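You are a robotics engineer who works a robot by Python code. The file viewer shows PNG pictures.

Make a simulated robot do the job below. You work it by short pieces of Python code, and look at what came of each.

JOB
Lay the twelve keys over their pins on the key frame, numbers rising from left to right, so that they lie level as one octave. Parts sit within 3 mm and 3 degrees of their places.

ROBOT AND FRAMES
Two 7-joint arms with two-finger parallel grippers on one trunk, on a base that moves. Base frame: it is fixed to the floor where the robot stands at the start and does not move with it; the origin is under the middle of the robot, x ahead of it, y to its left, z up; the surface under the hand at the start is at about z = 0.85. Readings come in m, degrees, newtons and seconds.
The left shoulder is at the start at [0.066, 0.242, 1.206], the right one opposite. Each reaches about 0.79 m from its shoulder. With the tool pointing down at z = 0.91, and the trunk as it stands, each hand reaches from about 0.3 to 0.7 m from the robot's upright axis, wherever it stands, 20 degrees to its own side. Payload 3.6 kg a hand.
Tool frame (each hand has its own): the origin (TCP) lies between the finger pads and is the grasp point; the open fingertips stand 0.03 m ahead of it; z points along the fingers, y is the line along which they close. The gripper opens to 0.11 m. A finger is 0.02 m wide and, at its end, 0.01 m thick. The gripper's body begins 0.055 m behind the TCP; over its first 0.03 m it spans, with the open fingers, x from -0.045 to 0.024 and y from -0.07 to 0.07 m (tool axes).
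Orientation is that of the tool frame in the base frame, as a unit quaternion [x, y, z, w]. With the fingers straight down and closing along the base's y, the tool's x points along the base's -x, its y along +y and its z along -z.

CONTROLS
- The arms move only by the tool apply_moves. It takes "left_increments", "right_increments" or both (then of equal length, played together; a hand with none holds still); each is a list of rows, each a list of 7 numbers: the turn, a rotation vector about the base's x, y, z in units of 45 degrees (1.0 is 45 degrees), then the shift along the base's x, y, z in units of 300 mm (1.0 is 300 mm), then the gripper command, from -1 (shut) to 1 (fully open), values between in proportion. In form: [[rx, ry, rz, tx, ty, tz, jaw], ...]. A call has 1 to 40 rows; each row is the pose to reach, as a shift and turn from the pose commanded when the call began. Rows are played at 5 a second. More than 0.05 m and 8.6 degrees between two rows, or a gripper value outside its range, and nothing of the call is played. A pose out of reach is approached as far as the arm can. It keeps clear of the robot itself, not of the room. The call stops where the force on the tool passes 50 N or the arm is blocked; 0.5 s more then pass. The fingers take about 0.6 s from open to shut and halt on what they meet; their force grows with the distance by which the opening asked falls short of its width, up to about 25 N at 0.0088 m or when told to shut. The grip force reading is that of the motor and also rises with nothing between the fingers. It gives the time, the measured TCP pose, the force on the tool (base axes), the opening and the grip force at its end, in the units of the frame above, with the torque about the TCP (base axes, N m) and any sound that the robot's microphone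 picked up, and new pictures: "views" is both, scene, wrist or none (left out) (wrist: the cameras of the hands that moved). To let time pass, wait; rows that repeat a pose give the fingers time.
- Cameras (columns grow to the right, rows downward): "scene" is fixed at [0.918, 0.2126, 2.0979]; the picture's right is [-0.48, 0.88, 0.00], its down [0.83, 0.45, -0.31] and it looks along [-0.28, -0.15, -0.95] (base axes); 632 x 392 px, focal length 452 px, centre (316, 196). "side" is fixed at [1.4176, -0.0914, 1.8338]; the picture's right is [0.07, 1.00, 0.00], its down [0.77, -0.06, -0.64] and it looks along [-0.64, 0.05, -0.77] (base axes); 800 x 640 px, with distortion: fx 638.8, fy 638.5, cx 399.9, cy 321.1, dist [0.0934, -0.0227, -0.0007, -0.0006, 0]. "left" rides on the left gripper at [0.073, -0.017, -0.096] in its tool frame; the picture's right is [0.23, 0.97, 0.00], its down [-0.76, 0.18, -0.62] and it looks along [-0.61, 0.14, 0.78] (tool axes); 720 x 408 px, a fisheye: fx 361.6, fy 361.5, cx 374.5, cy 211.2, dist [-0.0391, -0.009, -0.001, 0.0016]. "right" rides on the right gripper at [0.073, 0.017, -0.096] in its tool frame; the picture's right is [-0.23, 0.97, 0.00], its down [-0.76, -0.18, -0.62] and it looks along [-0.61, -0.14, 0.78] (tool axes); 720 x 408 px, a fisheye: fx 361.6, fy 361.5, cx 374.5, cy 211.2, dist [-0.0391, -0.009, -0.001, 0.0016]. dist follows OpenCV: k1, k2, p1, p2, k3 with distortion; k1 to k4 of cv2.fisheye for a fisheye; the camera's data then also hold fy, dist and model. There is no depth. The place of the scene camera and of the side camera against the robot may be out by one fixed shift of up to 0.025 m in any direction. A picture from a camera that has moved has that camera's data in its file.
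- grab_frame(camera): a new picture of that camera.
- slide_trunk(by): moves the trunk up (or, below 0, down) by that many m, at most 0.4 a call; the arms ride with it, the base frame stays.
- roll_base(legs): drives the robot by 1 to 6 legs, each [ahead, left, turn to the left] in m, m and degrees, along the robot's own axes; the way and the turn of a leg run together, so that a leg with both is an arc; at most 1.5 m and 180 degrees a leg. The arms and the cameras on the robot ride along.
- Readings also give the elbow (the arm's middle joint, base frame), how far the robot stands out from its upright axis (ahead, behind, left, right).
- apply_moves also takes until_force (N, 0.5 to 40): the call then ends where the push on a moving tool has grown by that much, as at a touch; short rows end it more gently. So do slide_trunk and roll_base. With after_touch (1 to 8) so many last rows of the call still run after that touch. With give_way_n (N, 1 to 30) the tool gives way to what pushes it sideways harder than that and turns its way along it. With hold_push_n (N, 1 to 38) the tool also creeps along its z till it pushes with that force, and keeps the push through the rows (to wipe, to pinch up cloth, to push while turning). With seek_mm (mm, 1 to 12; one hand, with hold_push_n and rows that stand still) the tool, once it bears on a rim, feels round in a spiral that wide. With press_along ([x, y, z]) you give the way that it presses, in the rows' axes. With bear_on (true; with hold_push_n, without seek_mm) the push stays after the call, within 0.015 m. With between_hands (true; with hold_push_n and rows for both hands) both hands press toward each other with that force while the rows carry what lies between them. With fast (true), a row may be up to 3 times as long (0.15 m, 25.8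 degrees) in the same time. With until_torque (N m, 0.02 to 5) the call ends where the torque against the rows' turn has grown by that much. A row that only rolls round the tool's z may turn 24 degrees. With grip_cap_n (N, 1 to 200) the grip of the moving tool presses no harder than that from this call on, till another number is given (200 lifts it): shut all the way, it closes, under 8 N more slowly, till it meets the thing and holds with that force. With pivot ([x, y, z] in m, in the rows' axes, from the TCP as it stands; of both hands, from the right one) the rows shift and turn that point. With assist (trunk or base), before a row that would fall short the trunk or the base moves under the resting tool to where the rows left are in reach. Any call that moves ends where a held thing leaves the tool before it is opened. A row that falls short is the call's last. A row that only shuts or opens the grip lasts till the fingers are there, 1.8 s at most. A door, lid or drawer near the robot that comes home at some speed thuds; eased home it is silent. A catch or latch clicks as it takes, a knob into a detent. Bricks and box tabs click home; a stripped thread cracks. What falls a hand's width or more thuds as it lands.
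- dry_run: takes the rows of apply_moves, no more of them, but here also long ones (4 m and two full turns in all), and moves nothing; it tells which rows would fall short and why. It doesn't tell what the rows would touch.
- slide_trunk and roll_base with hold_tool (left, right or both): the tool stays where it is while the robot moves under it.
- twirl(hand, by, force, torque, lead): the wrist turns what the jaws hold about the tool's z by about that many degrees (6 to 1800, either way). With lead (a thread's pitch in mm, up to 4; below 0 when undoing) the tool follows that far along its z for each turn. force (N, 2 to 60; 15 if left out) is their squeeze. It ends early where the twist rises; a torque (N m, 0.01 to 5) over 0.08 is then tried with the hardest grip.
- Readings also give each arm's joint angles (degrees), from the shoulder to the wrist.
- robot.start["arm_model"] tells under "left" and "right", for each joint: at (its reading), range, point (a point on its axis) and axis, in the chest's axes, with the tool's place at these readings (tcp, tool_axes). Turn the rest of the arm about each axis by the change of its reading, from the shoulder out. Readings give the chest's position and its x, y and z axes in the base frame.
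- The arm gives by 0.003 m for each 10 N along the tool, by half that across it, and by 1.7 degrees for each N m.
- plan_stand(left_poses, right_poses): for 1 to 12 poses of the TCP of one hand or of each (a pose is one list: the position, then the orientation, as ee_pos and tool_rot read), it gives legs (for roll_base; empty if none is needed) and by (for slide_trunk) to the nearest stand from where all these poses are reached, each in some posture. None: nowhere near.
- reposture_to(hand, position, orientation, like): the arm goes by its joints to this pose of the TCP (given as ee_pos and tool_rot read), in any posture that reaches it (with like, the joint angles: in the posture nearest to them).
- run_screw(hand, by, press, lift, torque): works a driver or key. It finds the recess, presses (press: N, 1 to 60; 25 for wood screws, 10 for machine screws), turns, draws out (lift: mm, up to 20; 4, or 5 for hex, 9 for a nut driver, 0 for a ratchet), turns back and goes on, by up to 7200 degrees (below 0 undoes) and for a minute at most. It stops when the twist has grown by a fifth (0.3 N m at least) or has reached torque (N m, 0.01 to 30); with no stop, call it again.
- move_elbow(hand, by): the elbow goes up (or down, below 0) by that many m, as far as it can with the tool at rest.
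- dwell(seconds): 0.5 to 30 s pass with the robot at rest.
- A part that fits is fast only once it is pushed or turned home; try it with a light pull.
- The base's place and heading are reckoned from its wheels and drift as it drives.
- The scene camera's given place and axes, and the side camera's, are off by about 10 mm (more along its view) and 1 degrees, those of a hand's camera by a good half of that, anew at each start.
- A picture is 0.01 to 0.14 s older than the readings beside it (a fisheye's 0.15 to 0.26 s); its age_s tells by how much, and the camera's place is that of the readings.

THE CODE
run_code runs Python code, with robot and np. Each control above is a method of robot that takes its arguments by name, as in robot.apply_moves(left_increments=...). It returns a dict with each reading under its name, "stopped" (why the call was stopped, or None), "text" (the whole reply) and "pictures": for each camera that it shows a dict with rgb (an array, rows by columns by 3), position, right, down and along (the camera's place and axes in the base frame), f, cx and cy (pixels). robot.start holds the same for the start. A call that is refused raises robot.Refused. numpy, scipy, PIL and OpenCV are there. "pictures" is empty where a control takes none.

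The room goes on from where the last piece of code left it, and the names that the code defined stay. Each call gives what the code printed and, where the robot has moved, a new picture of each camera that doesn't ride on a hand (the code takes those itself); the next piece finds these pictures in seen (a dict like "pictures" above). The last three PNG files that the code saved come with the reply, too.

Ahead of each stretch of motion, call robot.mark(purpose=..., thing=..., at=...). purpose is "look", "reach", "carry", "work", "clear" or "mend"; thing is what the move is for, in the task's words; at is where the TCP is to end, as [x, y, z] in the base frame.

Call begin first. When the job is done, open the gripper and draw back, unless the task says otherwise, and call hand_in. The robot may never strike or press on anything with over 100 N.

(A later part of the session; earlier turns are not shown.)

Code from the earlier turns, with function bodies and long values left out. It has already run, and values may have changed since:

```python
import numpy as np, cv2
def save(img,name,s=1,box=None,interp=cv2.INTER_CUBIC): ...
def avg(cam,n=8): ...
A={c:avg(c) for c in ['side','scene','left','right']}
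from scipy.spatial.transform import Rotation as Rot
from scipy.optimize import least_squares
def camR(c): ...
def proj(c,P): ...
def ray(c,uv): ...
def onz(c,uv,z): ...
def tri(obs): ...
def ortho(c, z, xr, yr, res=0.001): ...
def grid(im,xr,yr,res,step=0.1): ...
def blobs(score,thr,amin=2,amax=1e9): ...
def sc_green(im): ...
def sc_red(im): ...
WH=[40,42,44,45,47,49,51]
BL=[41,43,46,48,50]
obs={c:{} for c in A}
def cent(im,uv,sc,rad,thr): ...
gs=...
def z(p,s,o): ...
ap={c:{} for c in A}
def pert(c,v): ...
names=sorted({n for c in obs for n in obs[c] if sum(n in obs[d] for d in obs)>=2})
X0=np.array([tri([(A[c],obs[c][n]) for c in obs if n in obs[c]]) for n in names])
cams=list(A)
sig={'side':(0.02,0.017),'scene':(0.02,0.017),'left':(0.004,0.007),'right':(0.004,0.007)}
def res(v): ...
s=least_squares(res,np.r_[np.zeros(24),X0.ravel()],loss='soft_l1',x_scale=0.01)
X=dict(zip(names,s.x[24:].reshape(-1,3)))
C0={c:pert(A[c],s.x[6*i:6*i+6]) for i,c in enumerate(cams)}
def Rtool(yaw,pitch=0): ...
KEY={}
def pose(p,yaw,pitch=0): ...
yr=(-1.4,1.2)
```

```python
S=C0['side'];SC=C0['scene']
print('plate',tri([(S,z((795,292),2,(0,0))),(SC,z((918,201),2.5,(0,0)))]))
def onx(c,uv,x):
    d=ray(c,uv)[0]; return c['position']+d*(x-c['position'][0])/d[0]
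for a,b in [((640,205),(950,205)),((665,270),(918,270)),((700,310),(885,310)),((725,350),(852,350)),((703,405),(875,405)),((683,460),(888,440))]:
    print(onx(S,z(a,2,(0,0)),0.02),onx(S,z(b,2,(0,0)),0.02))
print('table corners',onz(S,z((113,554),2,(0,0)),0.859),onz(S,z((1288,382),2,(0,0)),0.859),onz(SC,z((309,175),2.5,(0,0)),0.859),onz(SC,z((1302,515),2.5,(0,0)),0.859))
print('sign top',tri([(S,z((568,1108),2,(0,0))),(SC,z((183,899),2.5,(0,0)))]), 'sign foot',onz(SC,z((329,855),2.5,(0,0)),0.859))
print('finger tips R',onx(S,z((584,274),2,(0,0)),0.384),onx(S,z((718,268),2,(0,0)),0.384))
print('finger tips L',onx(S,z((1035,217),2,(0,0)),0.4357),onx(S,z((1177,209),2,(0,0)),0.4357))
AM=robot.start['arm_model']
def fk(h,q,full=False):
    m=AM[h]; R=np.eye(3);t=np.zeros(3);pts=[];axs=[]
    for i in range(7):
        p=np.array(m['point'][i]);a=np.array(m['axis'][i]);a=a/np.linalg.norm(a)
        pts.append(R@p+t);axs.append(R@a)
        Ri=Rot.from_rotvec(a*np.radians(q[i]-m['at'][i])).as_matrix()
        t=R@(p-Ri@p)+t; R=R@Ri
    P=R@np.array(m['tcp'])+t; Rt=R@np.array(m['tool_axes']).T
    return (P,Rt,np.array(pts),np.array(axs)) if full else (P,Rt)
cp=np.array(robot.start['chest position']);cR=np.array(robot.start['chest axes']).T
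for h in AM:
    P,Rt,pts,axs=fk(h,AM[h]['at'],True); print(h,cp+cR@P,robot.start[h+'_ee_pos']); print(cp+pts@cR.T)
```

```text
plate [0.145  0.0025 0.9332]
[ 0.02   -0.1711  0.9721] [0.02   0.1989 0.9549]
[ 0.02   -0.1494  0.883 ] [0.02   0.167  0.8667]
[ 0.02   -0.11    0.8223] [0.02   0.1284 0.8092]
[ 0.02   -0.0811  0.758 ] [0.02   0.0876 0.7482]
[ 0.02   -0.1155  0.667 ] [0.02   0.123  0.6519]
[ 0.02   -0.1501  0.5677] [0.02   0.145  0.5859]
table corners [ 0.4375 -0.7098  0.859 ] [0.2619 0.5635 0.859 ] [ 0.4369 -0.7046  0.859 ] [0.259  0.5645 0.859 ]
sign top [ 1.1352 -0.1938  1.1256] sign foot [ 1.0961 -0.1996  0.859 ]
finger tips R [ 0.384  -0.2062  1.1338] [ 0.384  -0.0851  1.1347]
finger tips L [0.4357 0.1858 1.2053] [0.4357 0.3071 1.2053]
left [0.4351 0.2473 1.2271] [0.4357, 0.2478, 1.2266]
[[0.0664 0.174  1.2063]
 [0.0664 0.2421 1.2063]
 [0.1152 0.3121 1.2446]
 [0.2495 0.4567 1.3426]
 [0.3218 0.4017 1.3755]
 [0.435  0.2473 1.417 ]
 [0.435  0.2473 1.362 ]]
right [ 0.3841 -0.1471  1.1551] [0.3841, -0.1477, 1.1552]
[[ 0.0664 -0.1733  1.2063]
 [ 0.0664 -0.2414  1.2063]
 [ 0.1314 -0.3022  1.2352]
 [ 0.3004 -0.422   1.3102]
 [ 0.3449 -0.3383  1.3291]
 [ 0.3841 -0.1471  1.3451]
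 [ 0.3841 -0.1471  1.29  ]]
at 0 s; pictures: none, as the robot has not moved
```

```python
def chest(bx,by,hd,dz=0):
    Rz=Rot.from_euler('z',hd,degrees=True).as_matrix()
    return np.array([bx,by,0])+Rz@np.array([0.0488,-0.0045,1.2086+dz]), Rz@cR
def jac(h,q):
    P,R,pts,axs=fk(h,q,True); return P,R,np.vstack([np.cross(axs,P-pts).T,axs.T]),pts
def ik(h,q0,Pt,Rt,ch,it=200,mid=0.0):
    cp_,cR_=ch; Pt=cR_.T@(np.array(Pt)-cp_); Rt=cR_.T@Rt
    q=np.array(q0,float); rg=np.array(AM[h]['range'])
    for i in range(it):
        P,R,J,_=jac(h,q); e=np.r_[Pt-P,0.2*Rot.from_matrix(Rt@R.T).as_rotvec()]; J[3:]*=0.2
        if np.linalg.norm(e)<1e-4 and (mid==0 or i>8): break
        x=(q-rg.mean(1))/(rg[:,1]-rg[:,0])*2
        W=np.diag(1/(1+30*np.abs(x)**12))
        Jp=W@J.T@np.linalg.inv(J@W@J.T+1e-4*np.eye(6))
        dq=Jp@e
        if mid and i<8: dq+= (np.eye(7)-Jp@J)@(-mid*x**5)
        dq*=min(1,0.25/np.abs(dq).max())
        q=np.clip(q+np.degrees(dq),rg[:,0],rg[:,1])
    return q,np.linalg.norm(e)
for e in [2,10,20,30,40,60]:
    q=np.array(AM['right']['at']);q[3]=e;_,_,pts,_=fk('right',q,True);print(e,np.linalg.norm(pts[5]-pts[1]))
def rows_to(p0,R0,p1,R1,jaw,n=1):
    rv=(R1*R0.inv()).as_rotvec(degrees=True)
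    return [list(rv*t/45)+list((np.array(p1)-p0)*t/0.3)+[jaw] for t in np.arange(1,n+1)/n]
pr=np.array(robot.start['right_ee_pos']);Rr=Rot.from_quat(robot.start['right_tool_rot'])
for d in [0.55,0.57,0.585,0.6,0.62]:
    r=robot.dry_run(right_increments=rows_to(pr,Rr,[0.066+d,-0.242,0.889],Rtool(0),1,8)); print(d,r['text'])
print(r.keys())
```

```text
2 0.6008868408369499
10 0.6027648069982194
20 0.6009894217390302
30 0.5946474060115516
40 0.5837872624556788
60 0.5488789010832132
0.55 right hand would fall short: row 8 (row 8: joint 7 at its end (1 is at the shoulder); short by 0.012 m and 0.0 degrees; another posture of the arm reaches the last pose; with assist the robot looks for a place from which the rows are in reach)
0.57 right hand would fall short: row 8 (row 8: joint 7 at its end (1 is at the shoulder); short by 0.04 m and 0.0 degrees; another posture of the arm reaches the last pose; with assist the robot looks for a place from which the rows are in reach)
0.585 right hand would fall short: row 7, 8 (row 7: joint 7 at its end (1 is at the shoulder); short by 0.008 m and 0.0 degrees; another posture of the arm reaches the last pose; with assist the robot looks for a place from which the rows are in reach)
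0.6 right hand would fall short: row 7, 8 (row 7: joint 7 at its end (1 is at the shoulder); short by 0.026 m and 0.0 degrees; the last pose is in reach with the trunk moved by -0.15 m; with assist the robot looks for a place from which the rows are in reach)
0.62 right hand would fall short: row 7, 8 (row 7: joint 7 at its end (1 is at the shoulder); short by 0.048 m and 0.0 degrees; the last pose is in reach with the trunk moved by -0.2 m; with assist the robot looks for a place from which the rows are in reach)
dict_keys(['stopped', 'text', 'right hand would fall short', 'pictures'])
at 0 s; pictures: scene, side
```

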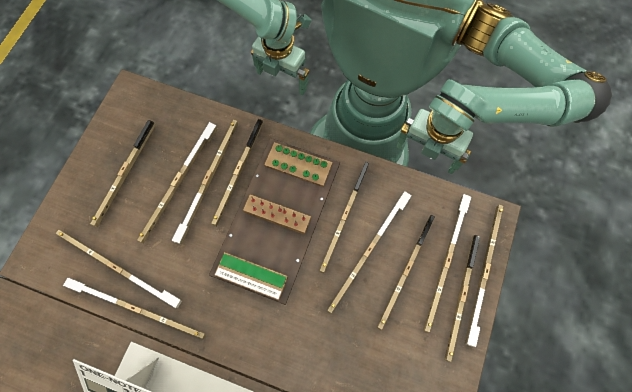

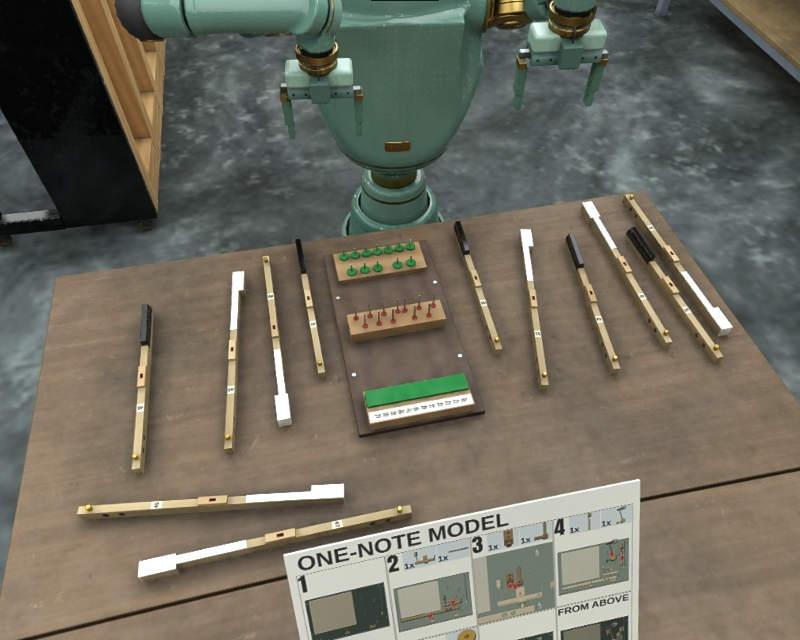

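```python
rng=np.random.default_rng(0)
def sols(h,P,yaw,ch,n=25):
    out=[];rg=np.array(AM[h]['range'])
    for i in range(n):
        q0=np.array(AM[h]['at'])+rng.normal(0,1,7)*[25,20,25,20,0,0,0]; q0[4:]=rng.uniform(rg[4:,0],rg[4:,1]); q0=np.clip(q0,rg[:,0],rg[:,1])
        q,e=ik(h,q0,P,Rtool(yaw).as_matrix(),ch,60)
        if e<3e-4:
            mg=np.minimum(q-rg[:,0],rg[:,1]-q); el=ch[0]+ch[1]@fk(h,q,True)[2][3]
            out.append((mg[[0,1,2,4,5,6]].min(),q,el))
    return out
def show(name,h,P,yaw,ch):
    o=sols(h,P,yaw,ch)
    for sg in (1,-1):
        for s7 in (1,-1):
            c=[x for x in o if np.sign(x[1][5])==sg and np.sign(x[1][6])==s7 and x[2][2]>1.05]
            if c:
                b=max(c,key=lambda x:x[0]); print(name,h,np.round(b[1]).astype(int).tolist(),'margin',round(b[0]),'elbow',np.round(b[2],2))
    if not o: print(name,h,'none')
chA=chest(0.18,-0.03,0,0.05); chB=chest(0.22,-0.2,70,0.06)
zg=0.889
for k in [45,47]: show('B%d'%k,'right',[*KEY[k][0][:2],zg],KEY[k][1],chB)
show('Bframe','right',[0.65,-0.04,0.95],8,chB)
for k in [41,44,46,49]: show('A%d'%k,'right',[*KEY[k][0][:2],zg],KEY[k][1],chA)
for y in (0.03,-0.09): show('Aframe%.2f'%y,'right',[0.65,y,0.95],8,chA)
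for k in [40,42,43,48,50,51]: show('A%d'%k,'left',[*KEY[k][0][:2],zg],KEY[k][1],chA)
for y in (0.04,-0.107): show('Aframe%.2f'%y,'left',[0.65,y,0.95],8,chA)
```

```text
B45 right [137, 128, -124, 64, -139, 95, -102] margin 19 elbow [ 0.68 -0.42  1.14]
B45 right [-5, 40, 79, 64, 64, -126, 129] margin 38 elbow [ 0.67 -0.34  1.05]
B47 right [37, 41, 67, 47, 127, 116, 40] margin 37 elbow [ 0.73 -0.19  1.08]
B47 right [24, 47, 50, 47, 53, -117, -50] margin 47 elbow [ 0.73 -0.23  1.08]
Bframe right [84, 85, -106, 136, -137, 84, -87] margin 27 elbow [ 0.78 -0.28  1.24]
Bframe right [81, 85, -103, 136, 92, -84, 141] margin 31 elbow [ 0.78 -0.28  1.24]
A41 right [94, 37, -122, 115, -128, 72, -125] margin 25 elbow [ 0.51 -0.44  1.23]
A41 right [91, 39, -117, 115, 92, -76, 95] margin 30 elbow [ 0.5  -0.45  1.21]
A44 right [106, 34, -143, 80, -84, 53, -162] margin 4 elbow [ 0.52 -0.44  1.27]
A44 right [58, 42, -60, 80, 95, -105, 62] margin 59 elbow [ 0.45 -0.47  1.11]
A44 right [108, -15, 147, 80, -106, -47, -37] margin 0 elbow [ 0.55 -0.21  1.29]
A46 right [51, 11, 29, 58, 123, 126, 99] margin 34 elbow [ 0.48 -0.35  1.05]
A46 right [83, 50, -102, 58, 116, -78, 23] margin 45 elbow [ 0.46 -0.5   1.2 ]
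A49 right [86, 51, -110, 113, -132, 79, 37] margin 32 elbow [ 0.46 -0.5   1.2 ]
A49 right [86, 51, -111, 113, 93, -78, -98] margin 36 elbow [ 0.46 -0.5   1.2 ]
Aframe0.03 right [91, -3, -104, 73, -118, 89, -138] margin 20 elbow [ 0.56 -0.23  1.22]
Aframe0.03 right [83, -2, -93, 73, 108, -100, 98] margin 21 elbow [ 0.55 -0.24  1.18]
Aframe-0.09 right [93, 19, -105, 92, -121, 88, -139] margin 33 elbow [ 0.55 -0.35  1.22]
Aframe-0.09 right [88, 19, -99, 92, 109, -93, 94] margin 42 elbow [ 0.55 -0.35  1.2 ]
A40 left [-39, 125, -31, 102, -31, 15, -28] margin 22 elbow [0.39 0.47 1.35]
A40 left [-45, 131, -33, 102, -164, -14, 124] margin 0 elbow [0.42 0.45 1.35]
A40 left [96, 101, -123, 102, 100, -66, -149] margin 23 elbow [0.21 0.52 1.24]
A42 left [-52, 141, -14, 102, -32, 15, 170] margin 2 elbow [0.47 0.41 1.35]
A42 left [107, 80, -135, 102, -114, 64, -166] margin 6 elbow [0.33 0.51 1.25]
A42 left [58, 82, -80, 102, 99, -74, 50] margin 65 elbow [0.31 0.51 1.22]
A43 left [25, 55, -27, 104, -160, 112, 170] margin 2 elbow [0.33 0.46 1.08]
A43 left [99, 66, -126, 104, -117, 66, -157] margin 15 elbow [0.4  0.48 1.24]
A43 left [94, 67, -120, 104, 99, -69, 59] margin 27 elbow [0.39 0.48 1.23]
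A48 left [87, 41, -114, 120, -137, 80, -112] margin 27 elbow [0.49 0.39 1.2 ]
A48 left [55, 43, -77, 120, 91, -110, 114] margin 54 elbow [0.43 0.4  1.1 ]
A50 left [49, 77, -64, 83, -120, 80, 172] margin 0 elbow [0.32 0.51 1.19]
A50 left [93, 77, -119, 83, 112, -67, 33] margin 28 elbow [0.34 0.5  1.24]
A51 left [95, 48, -121, 103, -119, 69, -146] margin 26 elbow [0.47 0.42 1.23]
A51 left [79, 52, -98, 103, 97, -84, 73] margin 49 elbow [0.45 0.44 1.18]
Aframe0.04 left [90, 22, -102, 94, -125, 91, -125] margin 39 elbow [0.54 0.3  1.21]
Aframe0.04 left [64, 20, -66, 94, 104, -127, 118] margin 37 elbow [0.51 0.29 1.1 ]
Aframe-0.11 left [110, -15, -133, 71, -74, 62, -120] margin 8 elbow [0.54 0.11 1.3 ]
Aframe-0.11 left [113, -18, -140, 71, 147, -57, 88] margin 5 elbow [0.53 0.09 1.31]
at 0 s; pictures: none, as the robot has not moved
```

```python
print('leg foot',onz(C0['right'],(240,58),0.0))
LOG=[]   # pictures with readings
def st(r): 
    return {k:r[k] for k in r if k not in('pictures','text')}
def pr_(r):
    print(r['text'])
robot.mark(purpose='reach',thing='key 45',at=[0.956,-0.38,0.889])
r=robot.slide_trunk(by=0.09); pr_(r)
th=np.radians(70); M=np.array([[np.sin(th),-(1-np.cos(th))],[1-np.cos(th),np.sin(th)]])/th
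al=np.linalg.solve(M,[0.17,-0.26]); print(al)
r=robot.roll_base(legs=[[float(al[0]),float(al[1]),70.0]]); pr_(r)
last=r
B1={c:avg(c,6) for c in ['side','scene','left','right']}; B1r=st(r)
save(B1['right']['rgb'],'a.png',2); save(B1['left']['rgb'],'b.png',2)
```

```text
leg foot [ 0.4755 -0.6583  0.    ]
time: 1.7
left_ee_pos: [0.4358, 0.2476, 1.3151]
left_tool_rot: [-0.001, 1.0, 0.0, -0.001]
left_force: [0.4, 0.2, 0.8]
left_ft_torque: [0.03, 0.02, -0.01]
left_finger_gap: 0.1102
left_grasp_force: 0.1
left_joint angles: [138.4, 44.2, -112.7, 96.1, 162.3, -119.7, 88.3]
left_elbow: [0.223, 0.4387, 1.4535]
right_ee_pos: [0.3852, -0.1469, 1.2437]
right_tool_rot: [-0.001, 1.0, 0.0, 0.0]
right_force: [0.3, 0.3, 0.3]
right_ft_torque: [0.01, 0.02, -0.02]
right_finger_gap: 0.11
right_grasp_force: 0.1
right_joint angles: [121.1, 39.0, -95.8, 113.2, -103.1, 112.8, -143.3]
right_elbow: [0.2781, -0.414, 1.408]
trunk travel left (down, up): [-0.412, 0.352]
robot x, y, heading: [-0.0017, 0.005, -0.1]
stands out: [0.49, 0.27, 0.515, 0.479]
chest position: [0.0257, -0.0006, 1.2953]
chest axes: [[0.9976, 0.0, -0.0689], [0.0, 1.0, -0.0001], [0.0689, 0.0001, 0.9976]]
[-0.0105 -0.3307]
time: 5.0
left_ee_pos: [0.0878, 0.2286, 1.3166]
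left_tool_rot: [-0.579, 0.815, 0.001, 0.0]
left_force: [0.3, 0.7, -0.4]
left_ft_torque: [0.0, -0.01, -0.02]
left_finger_gap: 0.1102
left_grasp_force: 0.0
left_joint angles: [138.5, 44.2, -112.6, 96.1, 162.3, -119.7, 88.4]
left_elbow: [-0.1662, 0.094, 1.4562]
right_ee_pos: [0.4427, 0.0488, 1.2448]
right_tool_rot: [-0.579, 0.815, 0.001, -0.001]
right_force: [-0.2, -1.0, -0.2]
right_ft_torque: [0.01, 0.01, 0.0]
right_finger_gap: 0.11
right_grasp_force: 0.0
right_joint angles: [121.2, 39.0, -95.8, 113.2, -103.1, 113.0, -143.5]
right_elbow: [0.6619, -0.1406, 1.4106]
trunk travel left (down, up): [-0.409, 0.354]
robot x, y, heading: [0.1781, -0.2639, 70.7]
stands out: [0.488, 0.286, 0.514, 0.48]
chest position: [0.1851, -0.2415, 1.2953]
chest axes: [[0.3289, 0.9419, -0.0683], [-0.9441, 0.3297, 0.0006], [0.0231, 0.0643, 0.9977]]
cut short: leg 1
at 5 s; pictures: scene, side, a.png, b.png
```

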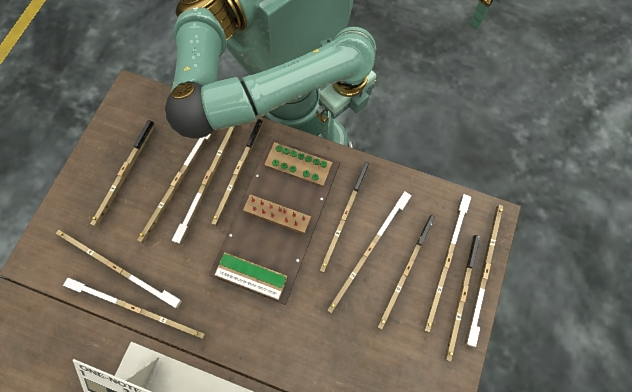

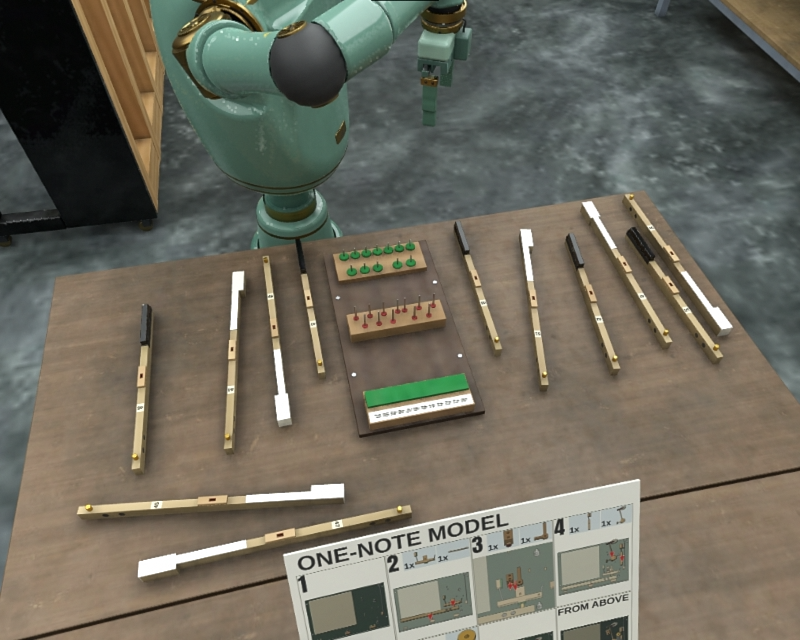

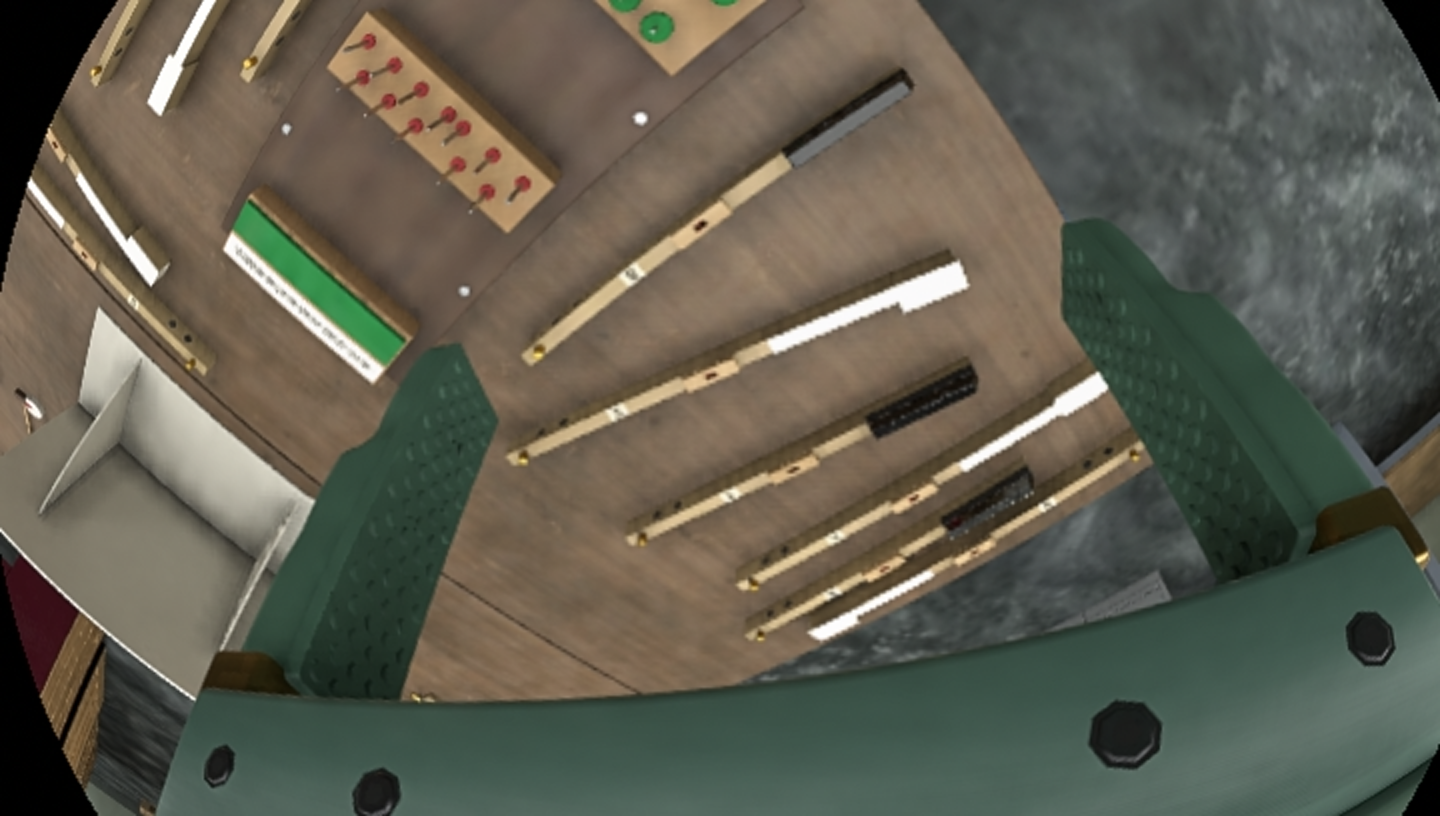

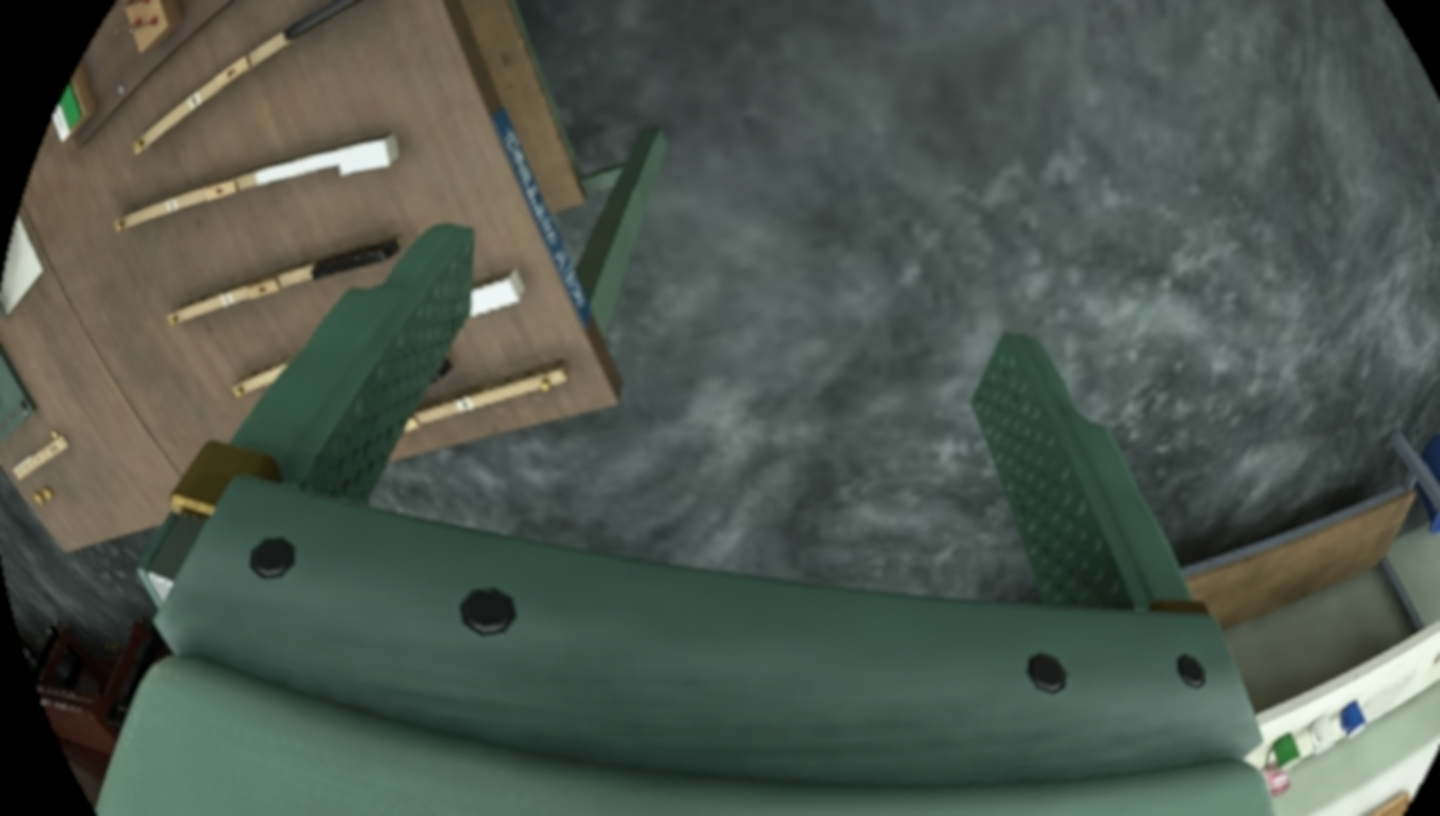

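```python
print({k:v for k,v in B1r.items() if k in('stopped','cut short') or 'sound' in k}, list(B1r))
save(B1['left']['rgb'],'a.png',6,(200,0,360,220),cv2.INTER_LANCZOS4)
Lc=B1['left']
ft=onz(Lc,z((660,132),2,(0,0)),0.0); print('foot',ft)
def vline(c,uv,xy):
    d=ray(c,uv)[0]; t=((np.array(xy)-c['position'][:2])@d[:2])/(d[:2]@d[:2]); return c['position']+d*t
print(vline(Lc,z((630,172),2,(0,0)),ft[:2]))
for zz in (0.1,0.15,0.2,0.25,0.3):
    print(zz,onz(Lc,z((520,0),2,(0,0)),zz),onz(Lc,z((584,203),2,(0,0)),zz))
print('edge',onz(Lc,z((441,0),2,(0,0)),0.85),onz(Lc,z((617,403),2,(0,0)),0.85))
for n in ['r40','r51','s48','s51','s43','s42','w0','w2']: print(n,X[n],proj(B1['right'],X[n]-[0,0,0.009])*2)
```

```text
{'stopped': None, 'cut short': 'leg 1'} ['stopped', 'time', 'left_ee_pos', 'left_tool_rot', 'left_force', 'left_ft_torque', 'left_finger_gap', 'left_grasp_force', 'left_joint angles', 'left_elbow', 'right_ee_pos', 'right_tool_rot', 'right_force', 'right_ft_torque', 'right_finger_gap', 'right_grasp_force', 'right_joint angles', 'right_elbow', 'trunk travel left (down, up)', 'robot x, y, heading', 'stands out', 'chest position', 'chest axes', 'cut short']
foot [0.2934 0.5148 0.    ]
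[0.3099 0.504  0.2833]
0.1 [0.4935 0.1814 0.1   ] [0.4495 0.6109 0.1   ]
0.15 [0.4777 0.1803 0.15  ] [0.4353 0.5934 0.15  ]
0.2 [0.4618 0.1792 0.2   ] [0.4212 0.576  0.2   ]
0.25 [0.446  0.1781 0.25  ] [0.407  0.5585 0.25  ]
0.3 [0.4302 0.177  0.3   ] [0.3929 0.541  0.3   ]
edge [0.3217 0.1464 0.85  ] [0.2513 0.5587 0.85  ]
r40 [0.6023 0.0363 0.8986] [534.8595 176.173 ]
r51 [ 0.6228 -0.1118  0.8986] [385.3521  37.6683]
s48 [0.5274 0.1311 0.8886] [706.7191 218.2576]
s51 [0.589  0.2347 0.8886] [715.9633 363.7504]
s43 [0.5848 0.3488 0.8887] [795.4378 456.2617]
s42 [0.5134 0.4361 0.8886] [912.4835 485.338 ]
w0 [0.5203 0.0502 0.8747] [649.3077 114.8141]
w2 [0.7068 0.0757 0.8746] [476.5721 280.7168]
at 5 s; pictures: a.png
```

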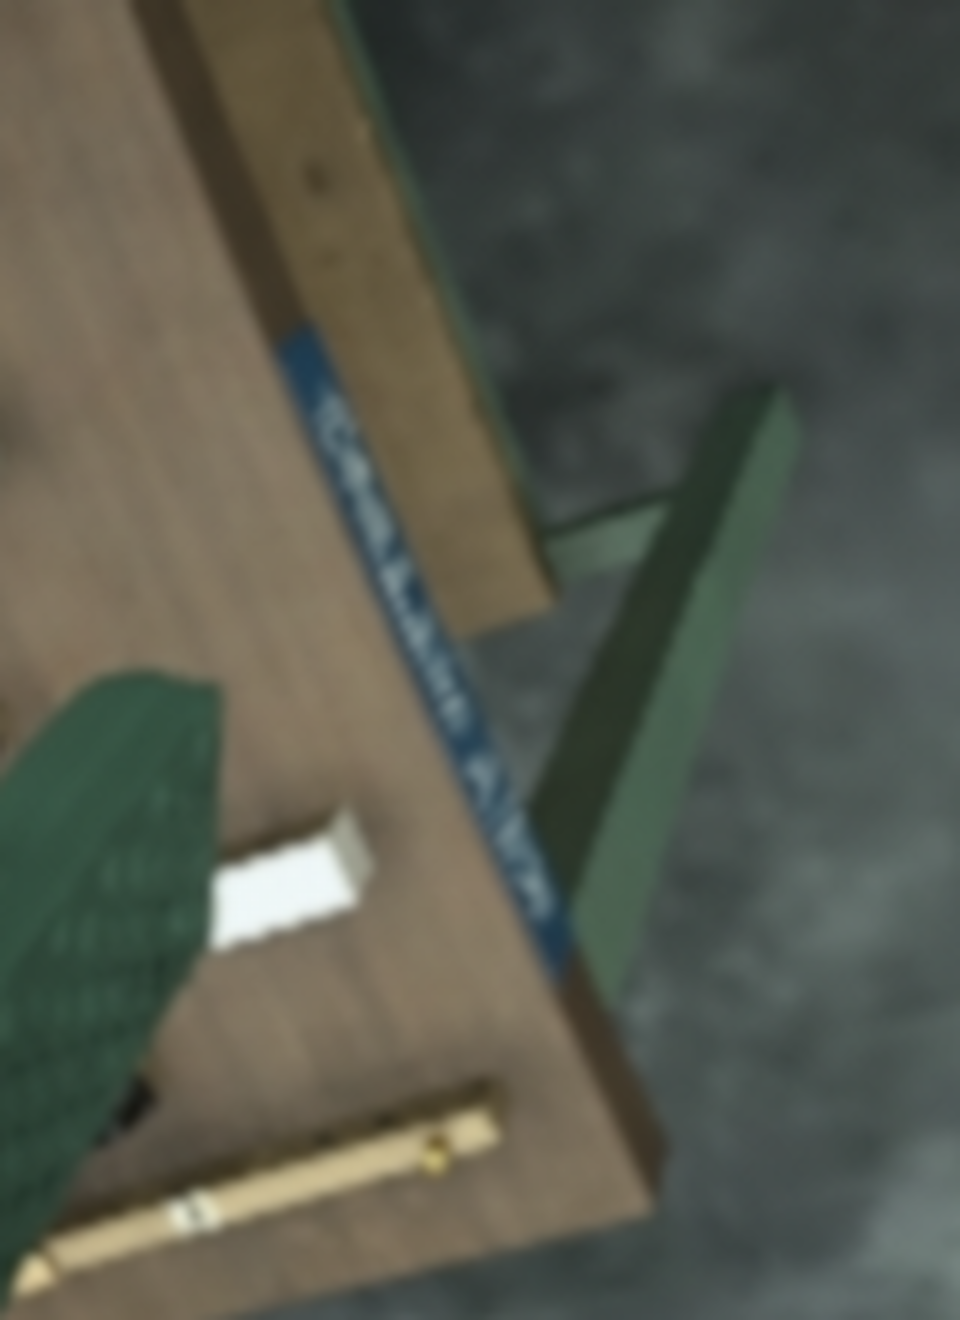

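```python
save(A['scene']['rgb'],'a.png',8,(295,60,425,180),cv2.INTER_LANCZOS4)
save(B1['side']['rgb'],'b.png',5,(150,60,400,290),cv2.INTER_LANCZOS4)
def tang(c,uv,xy=(-0.0017,0.005)):
    p=vline(c,uv,xy); return round(np.linalg.norm(p[:2]-xy),3),round(p[2],3)
for p in [(778,335),(790,310),(808,290),(825,270),(838,240),(1024,270),(1020,340),(1022,390)]:
    print(p,tang(SC,z(p,2.5,(0,0))))
```

```text
(778, 335) (np.float64(0.236), np.float64(0.317))
(790, 310) (np.float64(0.216), np.float64(0.401))
(808, 290) (np.float64(0.188), np.float64(0.461))
(825, 270) (np.float64(0.163), np.float64(0.52))
(838, 240) (np.float64(0.148), np.float64(0.608))
(1024, 270) (np.float64(0.133), np.float64(0.643))
(1020, 340) (np.float64(0.17), np.float64(0.458))
(1022, 390) (np.float64(0.21), np.float64(0.317))
at 5 s; pictures: a.png, b.png
```

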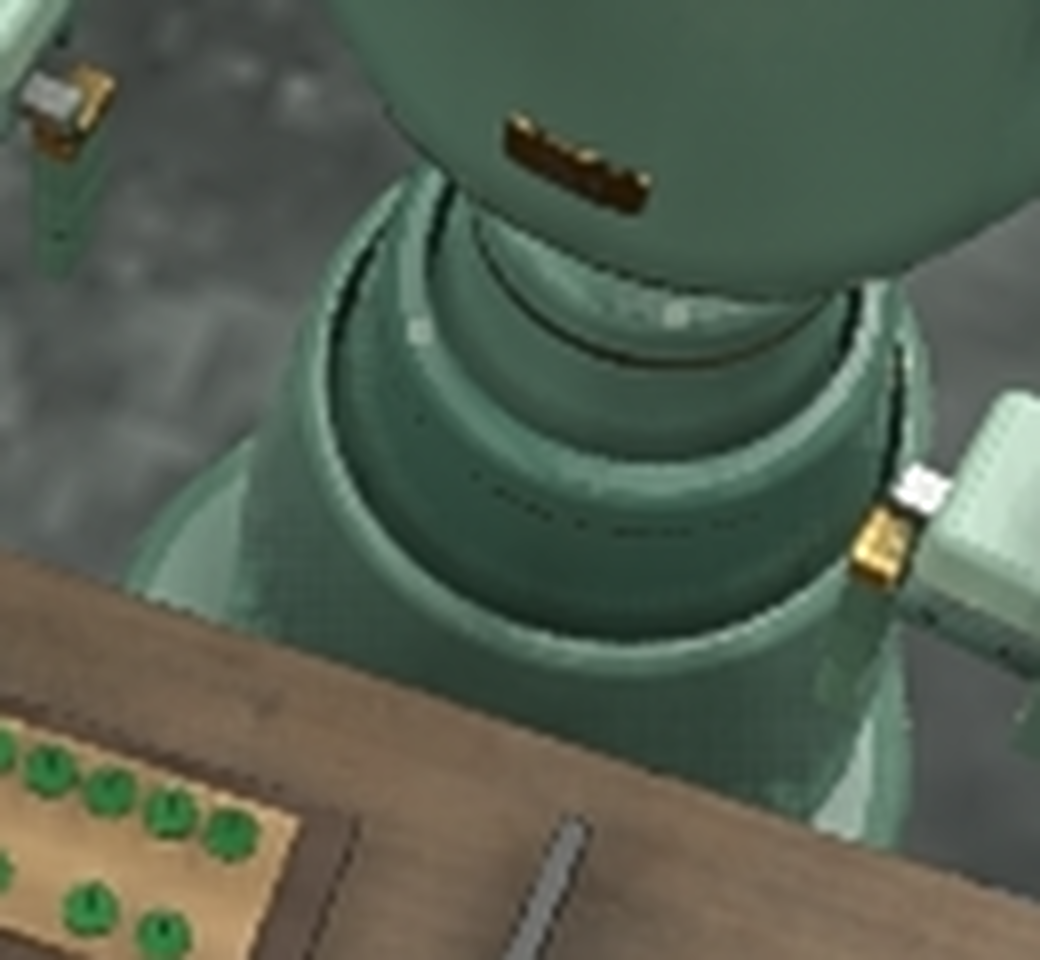

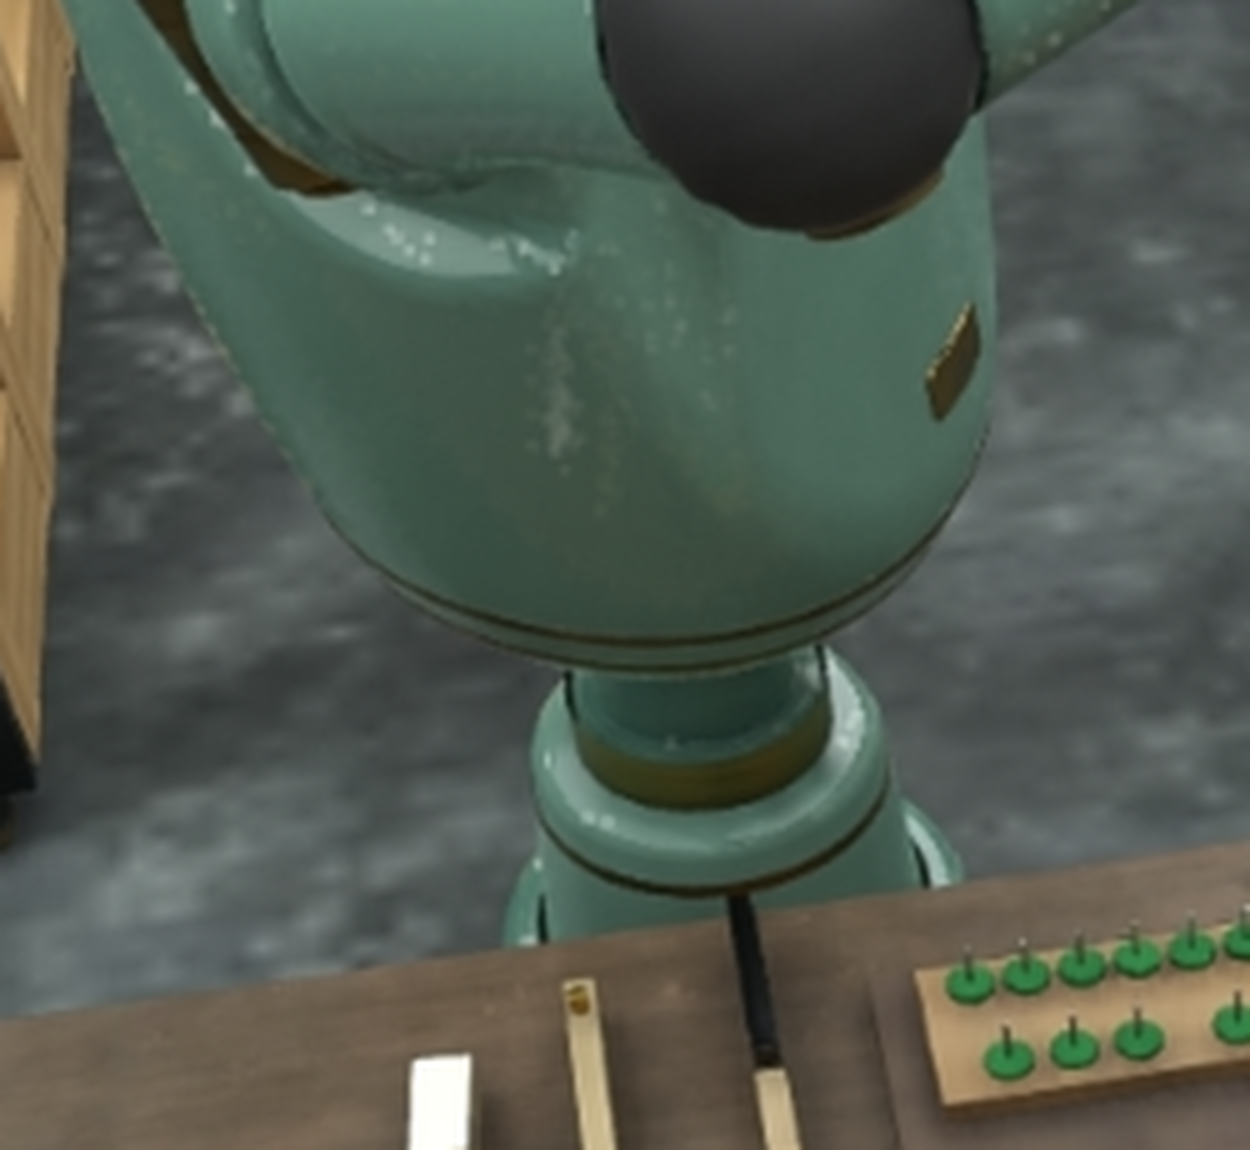

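```python
pts=[z(p,5,(150,60)) for p in [(330,520),(390,580),(470,617),(560,636),(660,642),(760,628),(850,592),(920,543),(965,485)]]
cpn=np.array(B1r['chest position']); cRn=np.array(B1r['chest axes']).T
def rr(v):
    P=np.array([onz(S,p,v[0]) for p in pts]); c=cpn+cRn[:,2]*(v[0]-0.009-cpn[2])+cRn[:,0]*v[2]
    return np.r_[np.linalg.norm(P[:,:2]-c[:2],axis=1)-v[1],v[2]*0.1]
s=least_squares(rr,[0.95,0.13,0]); print(s.x,s.fun)
pts=[z(p,5,(150,60)) for p in [(545,820),(575,855),(630,880),(700,891),(770,880),(840,845),(880,795)]]
def rr(v):
    P=np.array([onz(S,p,v[0]) for p in pts]); c=np.array(B1r['robot x, y, heading'][:2])
    return np.linalg.norm(P[:,:2]-c[:2],axis=1)-v[1]
s=least_squares(rr,[0.8,0.1]); print(s.x,s.fun)
```

```text
[0.9713 0.1444 0.0059] [ 0.0013 -0.0001 -0.0014 -0.0019  0.0006  0.0022  0.0008 -0.0003 -0.001   0.0006]
[0.7717 0.083 ] [-0.0036 -0.0035 -0.0037 -0.0006  0.0014  0.004   0.0061]
at 5 s; pictures: none, as the robot has not moved
```

```python
# nominal hand-eye (tool axes)
def nomHE(h):
    s=-1 if h=='left' else 1
    p=robot.start['pictures'][h]; Rt=Rot.from_quat(robot.start[h+'_tool_rot']).as_matrix()
    return np.array([0.073,0.017*s,-0.096]), Rt.T@camR(p)
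HE0={h:nomHE(h) for h in('left','right')}
for h in HE0:
    for pic,rd in ((robot.start['pictures'][h],robot.start),(B1[h],B1r)):
        Rt=Rot.from_quat(rd[h+'_tool_rot']).as_matrix()
        print(h,Rt.T@(pic['position']-np.array(rd[h+'_ee_pos'])),Rot.from_matrix((Rt.T@camR(pic))@HE0[h][1].T).as_rotvec(degrees=True))
    print(HE0[h][1].T)
rb=blobs(sc_red(B1['right']['rgb']),24,15,80); print(np.round(rb,1).tolist())
save(B1['right']['rgb'],'a.png',5,(100,0,400,200),cv2.INTER_LANCZOS4)
```

```text
left [ 0.0747 -0.0186 -0.095 ] [0. 0. 0.]
left [ 0.0749 -0.0156 -0.0955] [ 0.0171  0.1035 -0.0283]
[[ 0.2271  0.9739 -0.0002]
 [-0.7618  0.1776 -0.623 ]
 [-0.6067  0.1416  0.7822]]
right [ 0.0715  0.0179 -0.0941] [0. 0. 0.]
right [ 0.0713  0.0182 -0.0951] [ 0.0297 -0.1963 -0.0325]
[[-0.2284  0.9736  0.0026]
 [-0.7637 -0.1775 -0.6207]
 [-0.6039 -0.1437  0.784 ]]
[[184.3, 20.1, 37.0], [197.0, 32.0, 40.0], [181.3, 38.2, 33.0], [210.3, 44.3, 42.0], [194.2, 50.0, 40.0], [224.1, 56.9, 42.0], [207.5, 62.3, 42.0], [231.3, 63.4, 41.0], [246.2, 77.0, 38.0], [228.7, 81.7, 40.0], [261.4, 91.0, 36.0], [243.4, 95.2, 40.0], [47.8, 327.8, 16.0], [36.5, 354.3, 70.0]]
at 5 s; pictures: a.png
```

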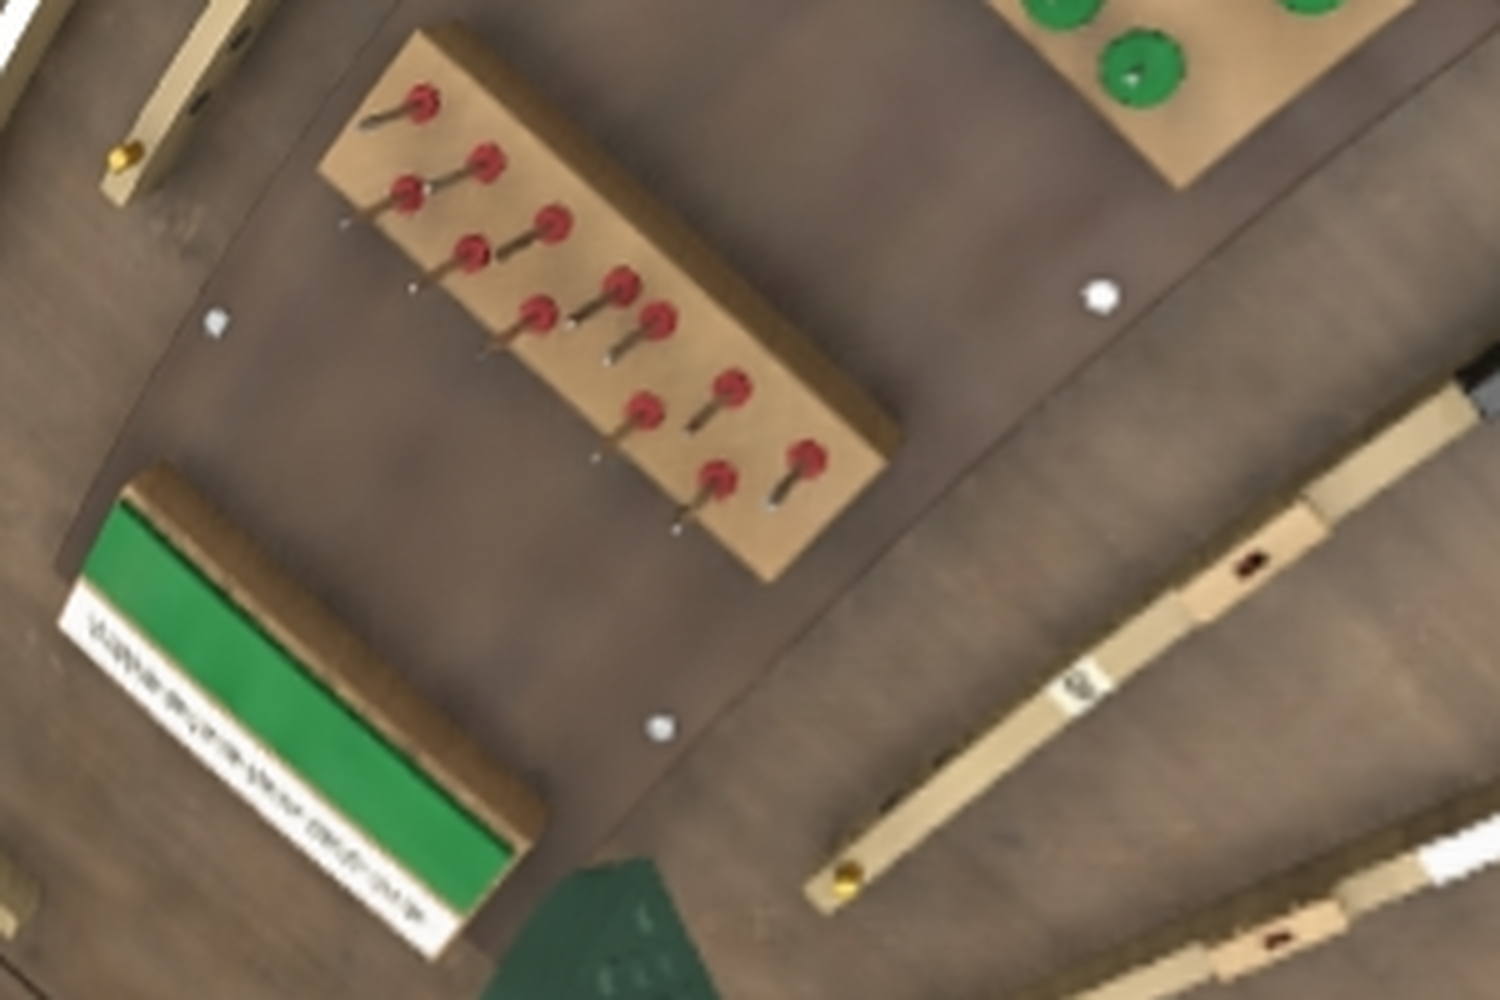

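```python
o={51:(184.3,20.1),49:(197.0,32.0),50:(181.3,38.2),47:(210.3,44.3),48:(194.2,50.0),45:(224.1,56.9),46:(207.5,62.3),44:(231.3,63.4),42:(246.2,77.0),43:(228.7,81.7),40:(261.4,91.0),41:(243.4,95.2)}
ob={'r%d'%k:v for k,v in o.items()}
for n,p in [('w0',(1101,296)),('w2',(660,727)),('w3',(216,322)),('s48',(1251,564)),('l48',(1079,687)),('s51',(1278,940)),('g41',(1142,68))]: ob[n]=z(p,5,(100,0))
for n,p in [('s43',(793,470)),('s42',(913,498)),('s50',(884,568)),('s40',(975,551)),('l43',(730,496)),('l51',(617,412)),('l47',(133,302))]: ob[n]=z(p,2,(0,0))
P=np.array([X[n] for n in ob]);U=np.array(list(ob.values()))
s=least_squares(lambda v:(proj(pert(B1['right'],v),P)-U).ravel(),np.zeros(6),loss='soft_l1'); print(s.x[:3]*1000,np.degrees(s.x[3:]),np.abs(s.fun).mean())
cpB=np.array(B1r['chest position']);cRB=np.array(B1r['chest axes']).T
def chest(bx,by,hd,dz=0):
    Rz=Rot.from_euler('z',hd,degrees=True).as_matrix(); pit=7.43-3.48*dz/0.09
    return np.array([bx,by,0])+Rz@np.array([0.0488-0.0214*dz/0.09,-0.005,1.2086+dz*0.963]), Rz@Rot.from_euler('y',pit,degrees=True).as_matrix()
chB=chest(0.222,-0.235,71,0.04)
for k in [45,47]: show('B%d'%k,'right',[*KEY[k][0][:2],zg],KEY[k][1],chB)
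for k in [45,47]: show('B%d'%k,'right',[*KEY[k][0][:2],zg+0.08],KEY[k][1],chB)
for y in (-0.027,-0.054): show('Bframe','right',[0.65,y,0.95],8,chB)
```

```text
[ 3.4282  6.3515 -6.2287] [-0.2531  0.6851 -0.0972] 0.13709027643219568
B45 right [-1, 105, -77, 71, -19, 41, -107] margin 42 elbow [ 0.77 -0.35  1.3 ]
B45 right [-18, 107, -68, 71, -164, -40, 85] margin 0 elbow [ 0.78 -0.33  1.3 ]
B47 right [38, 41, 61, 49, 126, 122, 42] margin 38 elbow [ 0.73 -0.21  1.07]
B47 right [10, 63, 15, 49, 90, -105, -36] margin 59 elbow [ 0.75 -0.32  1.11]
B45 right [91, 120, -106, 78, -108, 84, -86] margin 27 elbow [ 0.7  -0.48  1.25]
B45 right [145, 130, -107, 78, 103, -132, 159] margin 13 elbow [ 0.68 -0.45  1.1 ]
B47 right [23, 92, -40, 59, -100, 85, 95] margin 55 elbow [ 0.78 -0.34  1.24]
B47 right [94, 91, -108, 59, 126, -87, -35] margin 38 elbow [ 0.78 -0.34  1.24]
Bframe right [97, 76, -115, 129, -130, 86, -87] margin 32 elbow [ 0.79 -0.26  1.24]
Bframe right [114, 73, -134, 129, 99, -79, 142] margin 13 elbow [ 0.79 -0.25  1.26]
Bframe right [90, 82, -108, 134, -133, 88, -88] margin 31 elbow [ 0.79 -0.29  1.23]
Bframe right [91, 82, -109, 134, 98, -88, 143] margin 29 elbow [ 0.79 -0.29  1.23]
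at 5 s; pictures: none, as the robot has not moved
```

```python
r=robot.slide_trunk(by=-0.05); print(r['stopped'],r['chest position'])
x0,y0,h0=r['robot x, y, heading']; d=Rot.from_euler('z',-h0,degrees=True).apply([0.222-x0,-0.238-y0,0])
r=robot.roll_base(legs=[[float(d[0]),float(d[1]),0.0]]); pr_(r); last=r
B2={c:avg(c,6) for c in ['side','right']}; B2r=st(r)
def curch(r): return np.array(r['chest position']),np.array(r['chest axes']).T
ch=curch(r)
q0=np.array(r['right_joint angles'])
for seed in ([91,110,-106,90,115,-84,140],[70,100,-80,90,110,-95,130],[50,100,-70,90,110,-85,120]):
    q1,e=ik('right',seed,[0.86,-0.37,1.07],Rtool(-80).as_matrix(),ch); print(np.round(q1),e, ch[0]+ch[1]@fk('right',q1,True)[2][3])
    q2,e=ik('right',q1,[0.956,-0.38,0.889],Rtool(-91.7).as_matrix(),ch); print('  ',np.round(q2),e, ch[0]+ch[1]@fk('right',q2,True)[2][3])
for t in np.linspace(0,1,9): print(ch[0]+ch[1]@fk('right',q0+(q1-q0)*t)[0])
```

```text
None [0.1875, -0.2302, 1.2446]
time: 7.5
left_ee_pos: [0.1286, 0.2522, 1.2668]
left_tool_rot: [-0.579, 0.815, 0.001, 0.001]
left_force: [0.3, -0.8, 0.2]
left_ft_torque: [0.0, 0.02, -0.02]
left_finger_gap: 0.1102
left_grasp_force: 0.1
left_joint angles: [143.5, 44.8, -115.5, 98.8, 163.0, -117.8, 87.8]
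left_elbow: [-0.1239, 0.1183, 1.4112]
right_ee_pos: [0.4854, 0.0738, 1.1965]
right_tool_rot: [-0.579, 0.815, 0.001, 0.0]
right_force: [-0.6, 1.0, -0.2]
right_ft_torque: [0.06, 0.01, 0.01]
right_finger_gap: 0.11
right_grasp_force: 0.0
right_joint angles: [123.5, 39.7, -95.2, 115.6, -102.3, 112.8, -141.6]
right_elbow: [0.7119, -0.1078, 1.3608]
trunk travel left (down, up): [-0.358, 0.405]
robot x, y, heading: [0.2199, -0.2422, 70.9]
stands out: [0.487, 0.309, 0.519, 0.482]
chest position: [0.2314, -0.2065, 1.2449]
chest axes: [[0.328, 0.9394, -0.0995], [-0.9441, 0.3296, -0.0004], [0.0324, 0.0941, 0.995]]
[  84.  136.  -86.  106.  128. -101.  152.] 3.007085821416614e-06 [ 0.6238 -0.535   1.2875]
   [ 116.  118. -127.   69.  111.  -82.  140.] 1.1744604876095605e-05 [ 0.7003 -0.4671  1.1831]
[ 72. 137. -85. 106. 130. -89. 145.] 7.735560671780487e-05 [ 0.6248 -0.5239  1.3295]
   [  93.  111. -124.   69.  125.  -66.  133.] 2.3323427875845706e-05 [ 0.7205 -0.4504  1.2319]
[ 56. 138. -84. 106. 135. -74. 135.] 2.0855202403812685e-06 [ 0.6297 -0.4968  1.3812]
   [  69.  106. -115.   69.  137.  -56.  125.] 2.7636302457989594e-05 [ 0.7354 -0.4271  1.2605]
[0.485  0.0728 1.1954]
[0.4649 0.0628 1.192 ]
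[0.4822 0.0869 1.2267]
[0.5751 0.1282 1.2504]
[0.7268 0.1308 1.22  ]
[0.8713 0.0507 1.1421]
[ 0.9442 -0.0992  1.0656]
[ 0.9294 -0.2584  1.0373]
[ 0.86 -0.37  1.07]
at 7 s; pictures: scene, side
```

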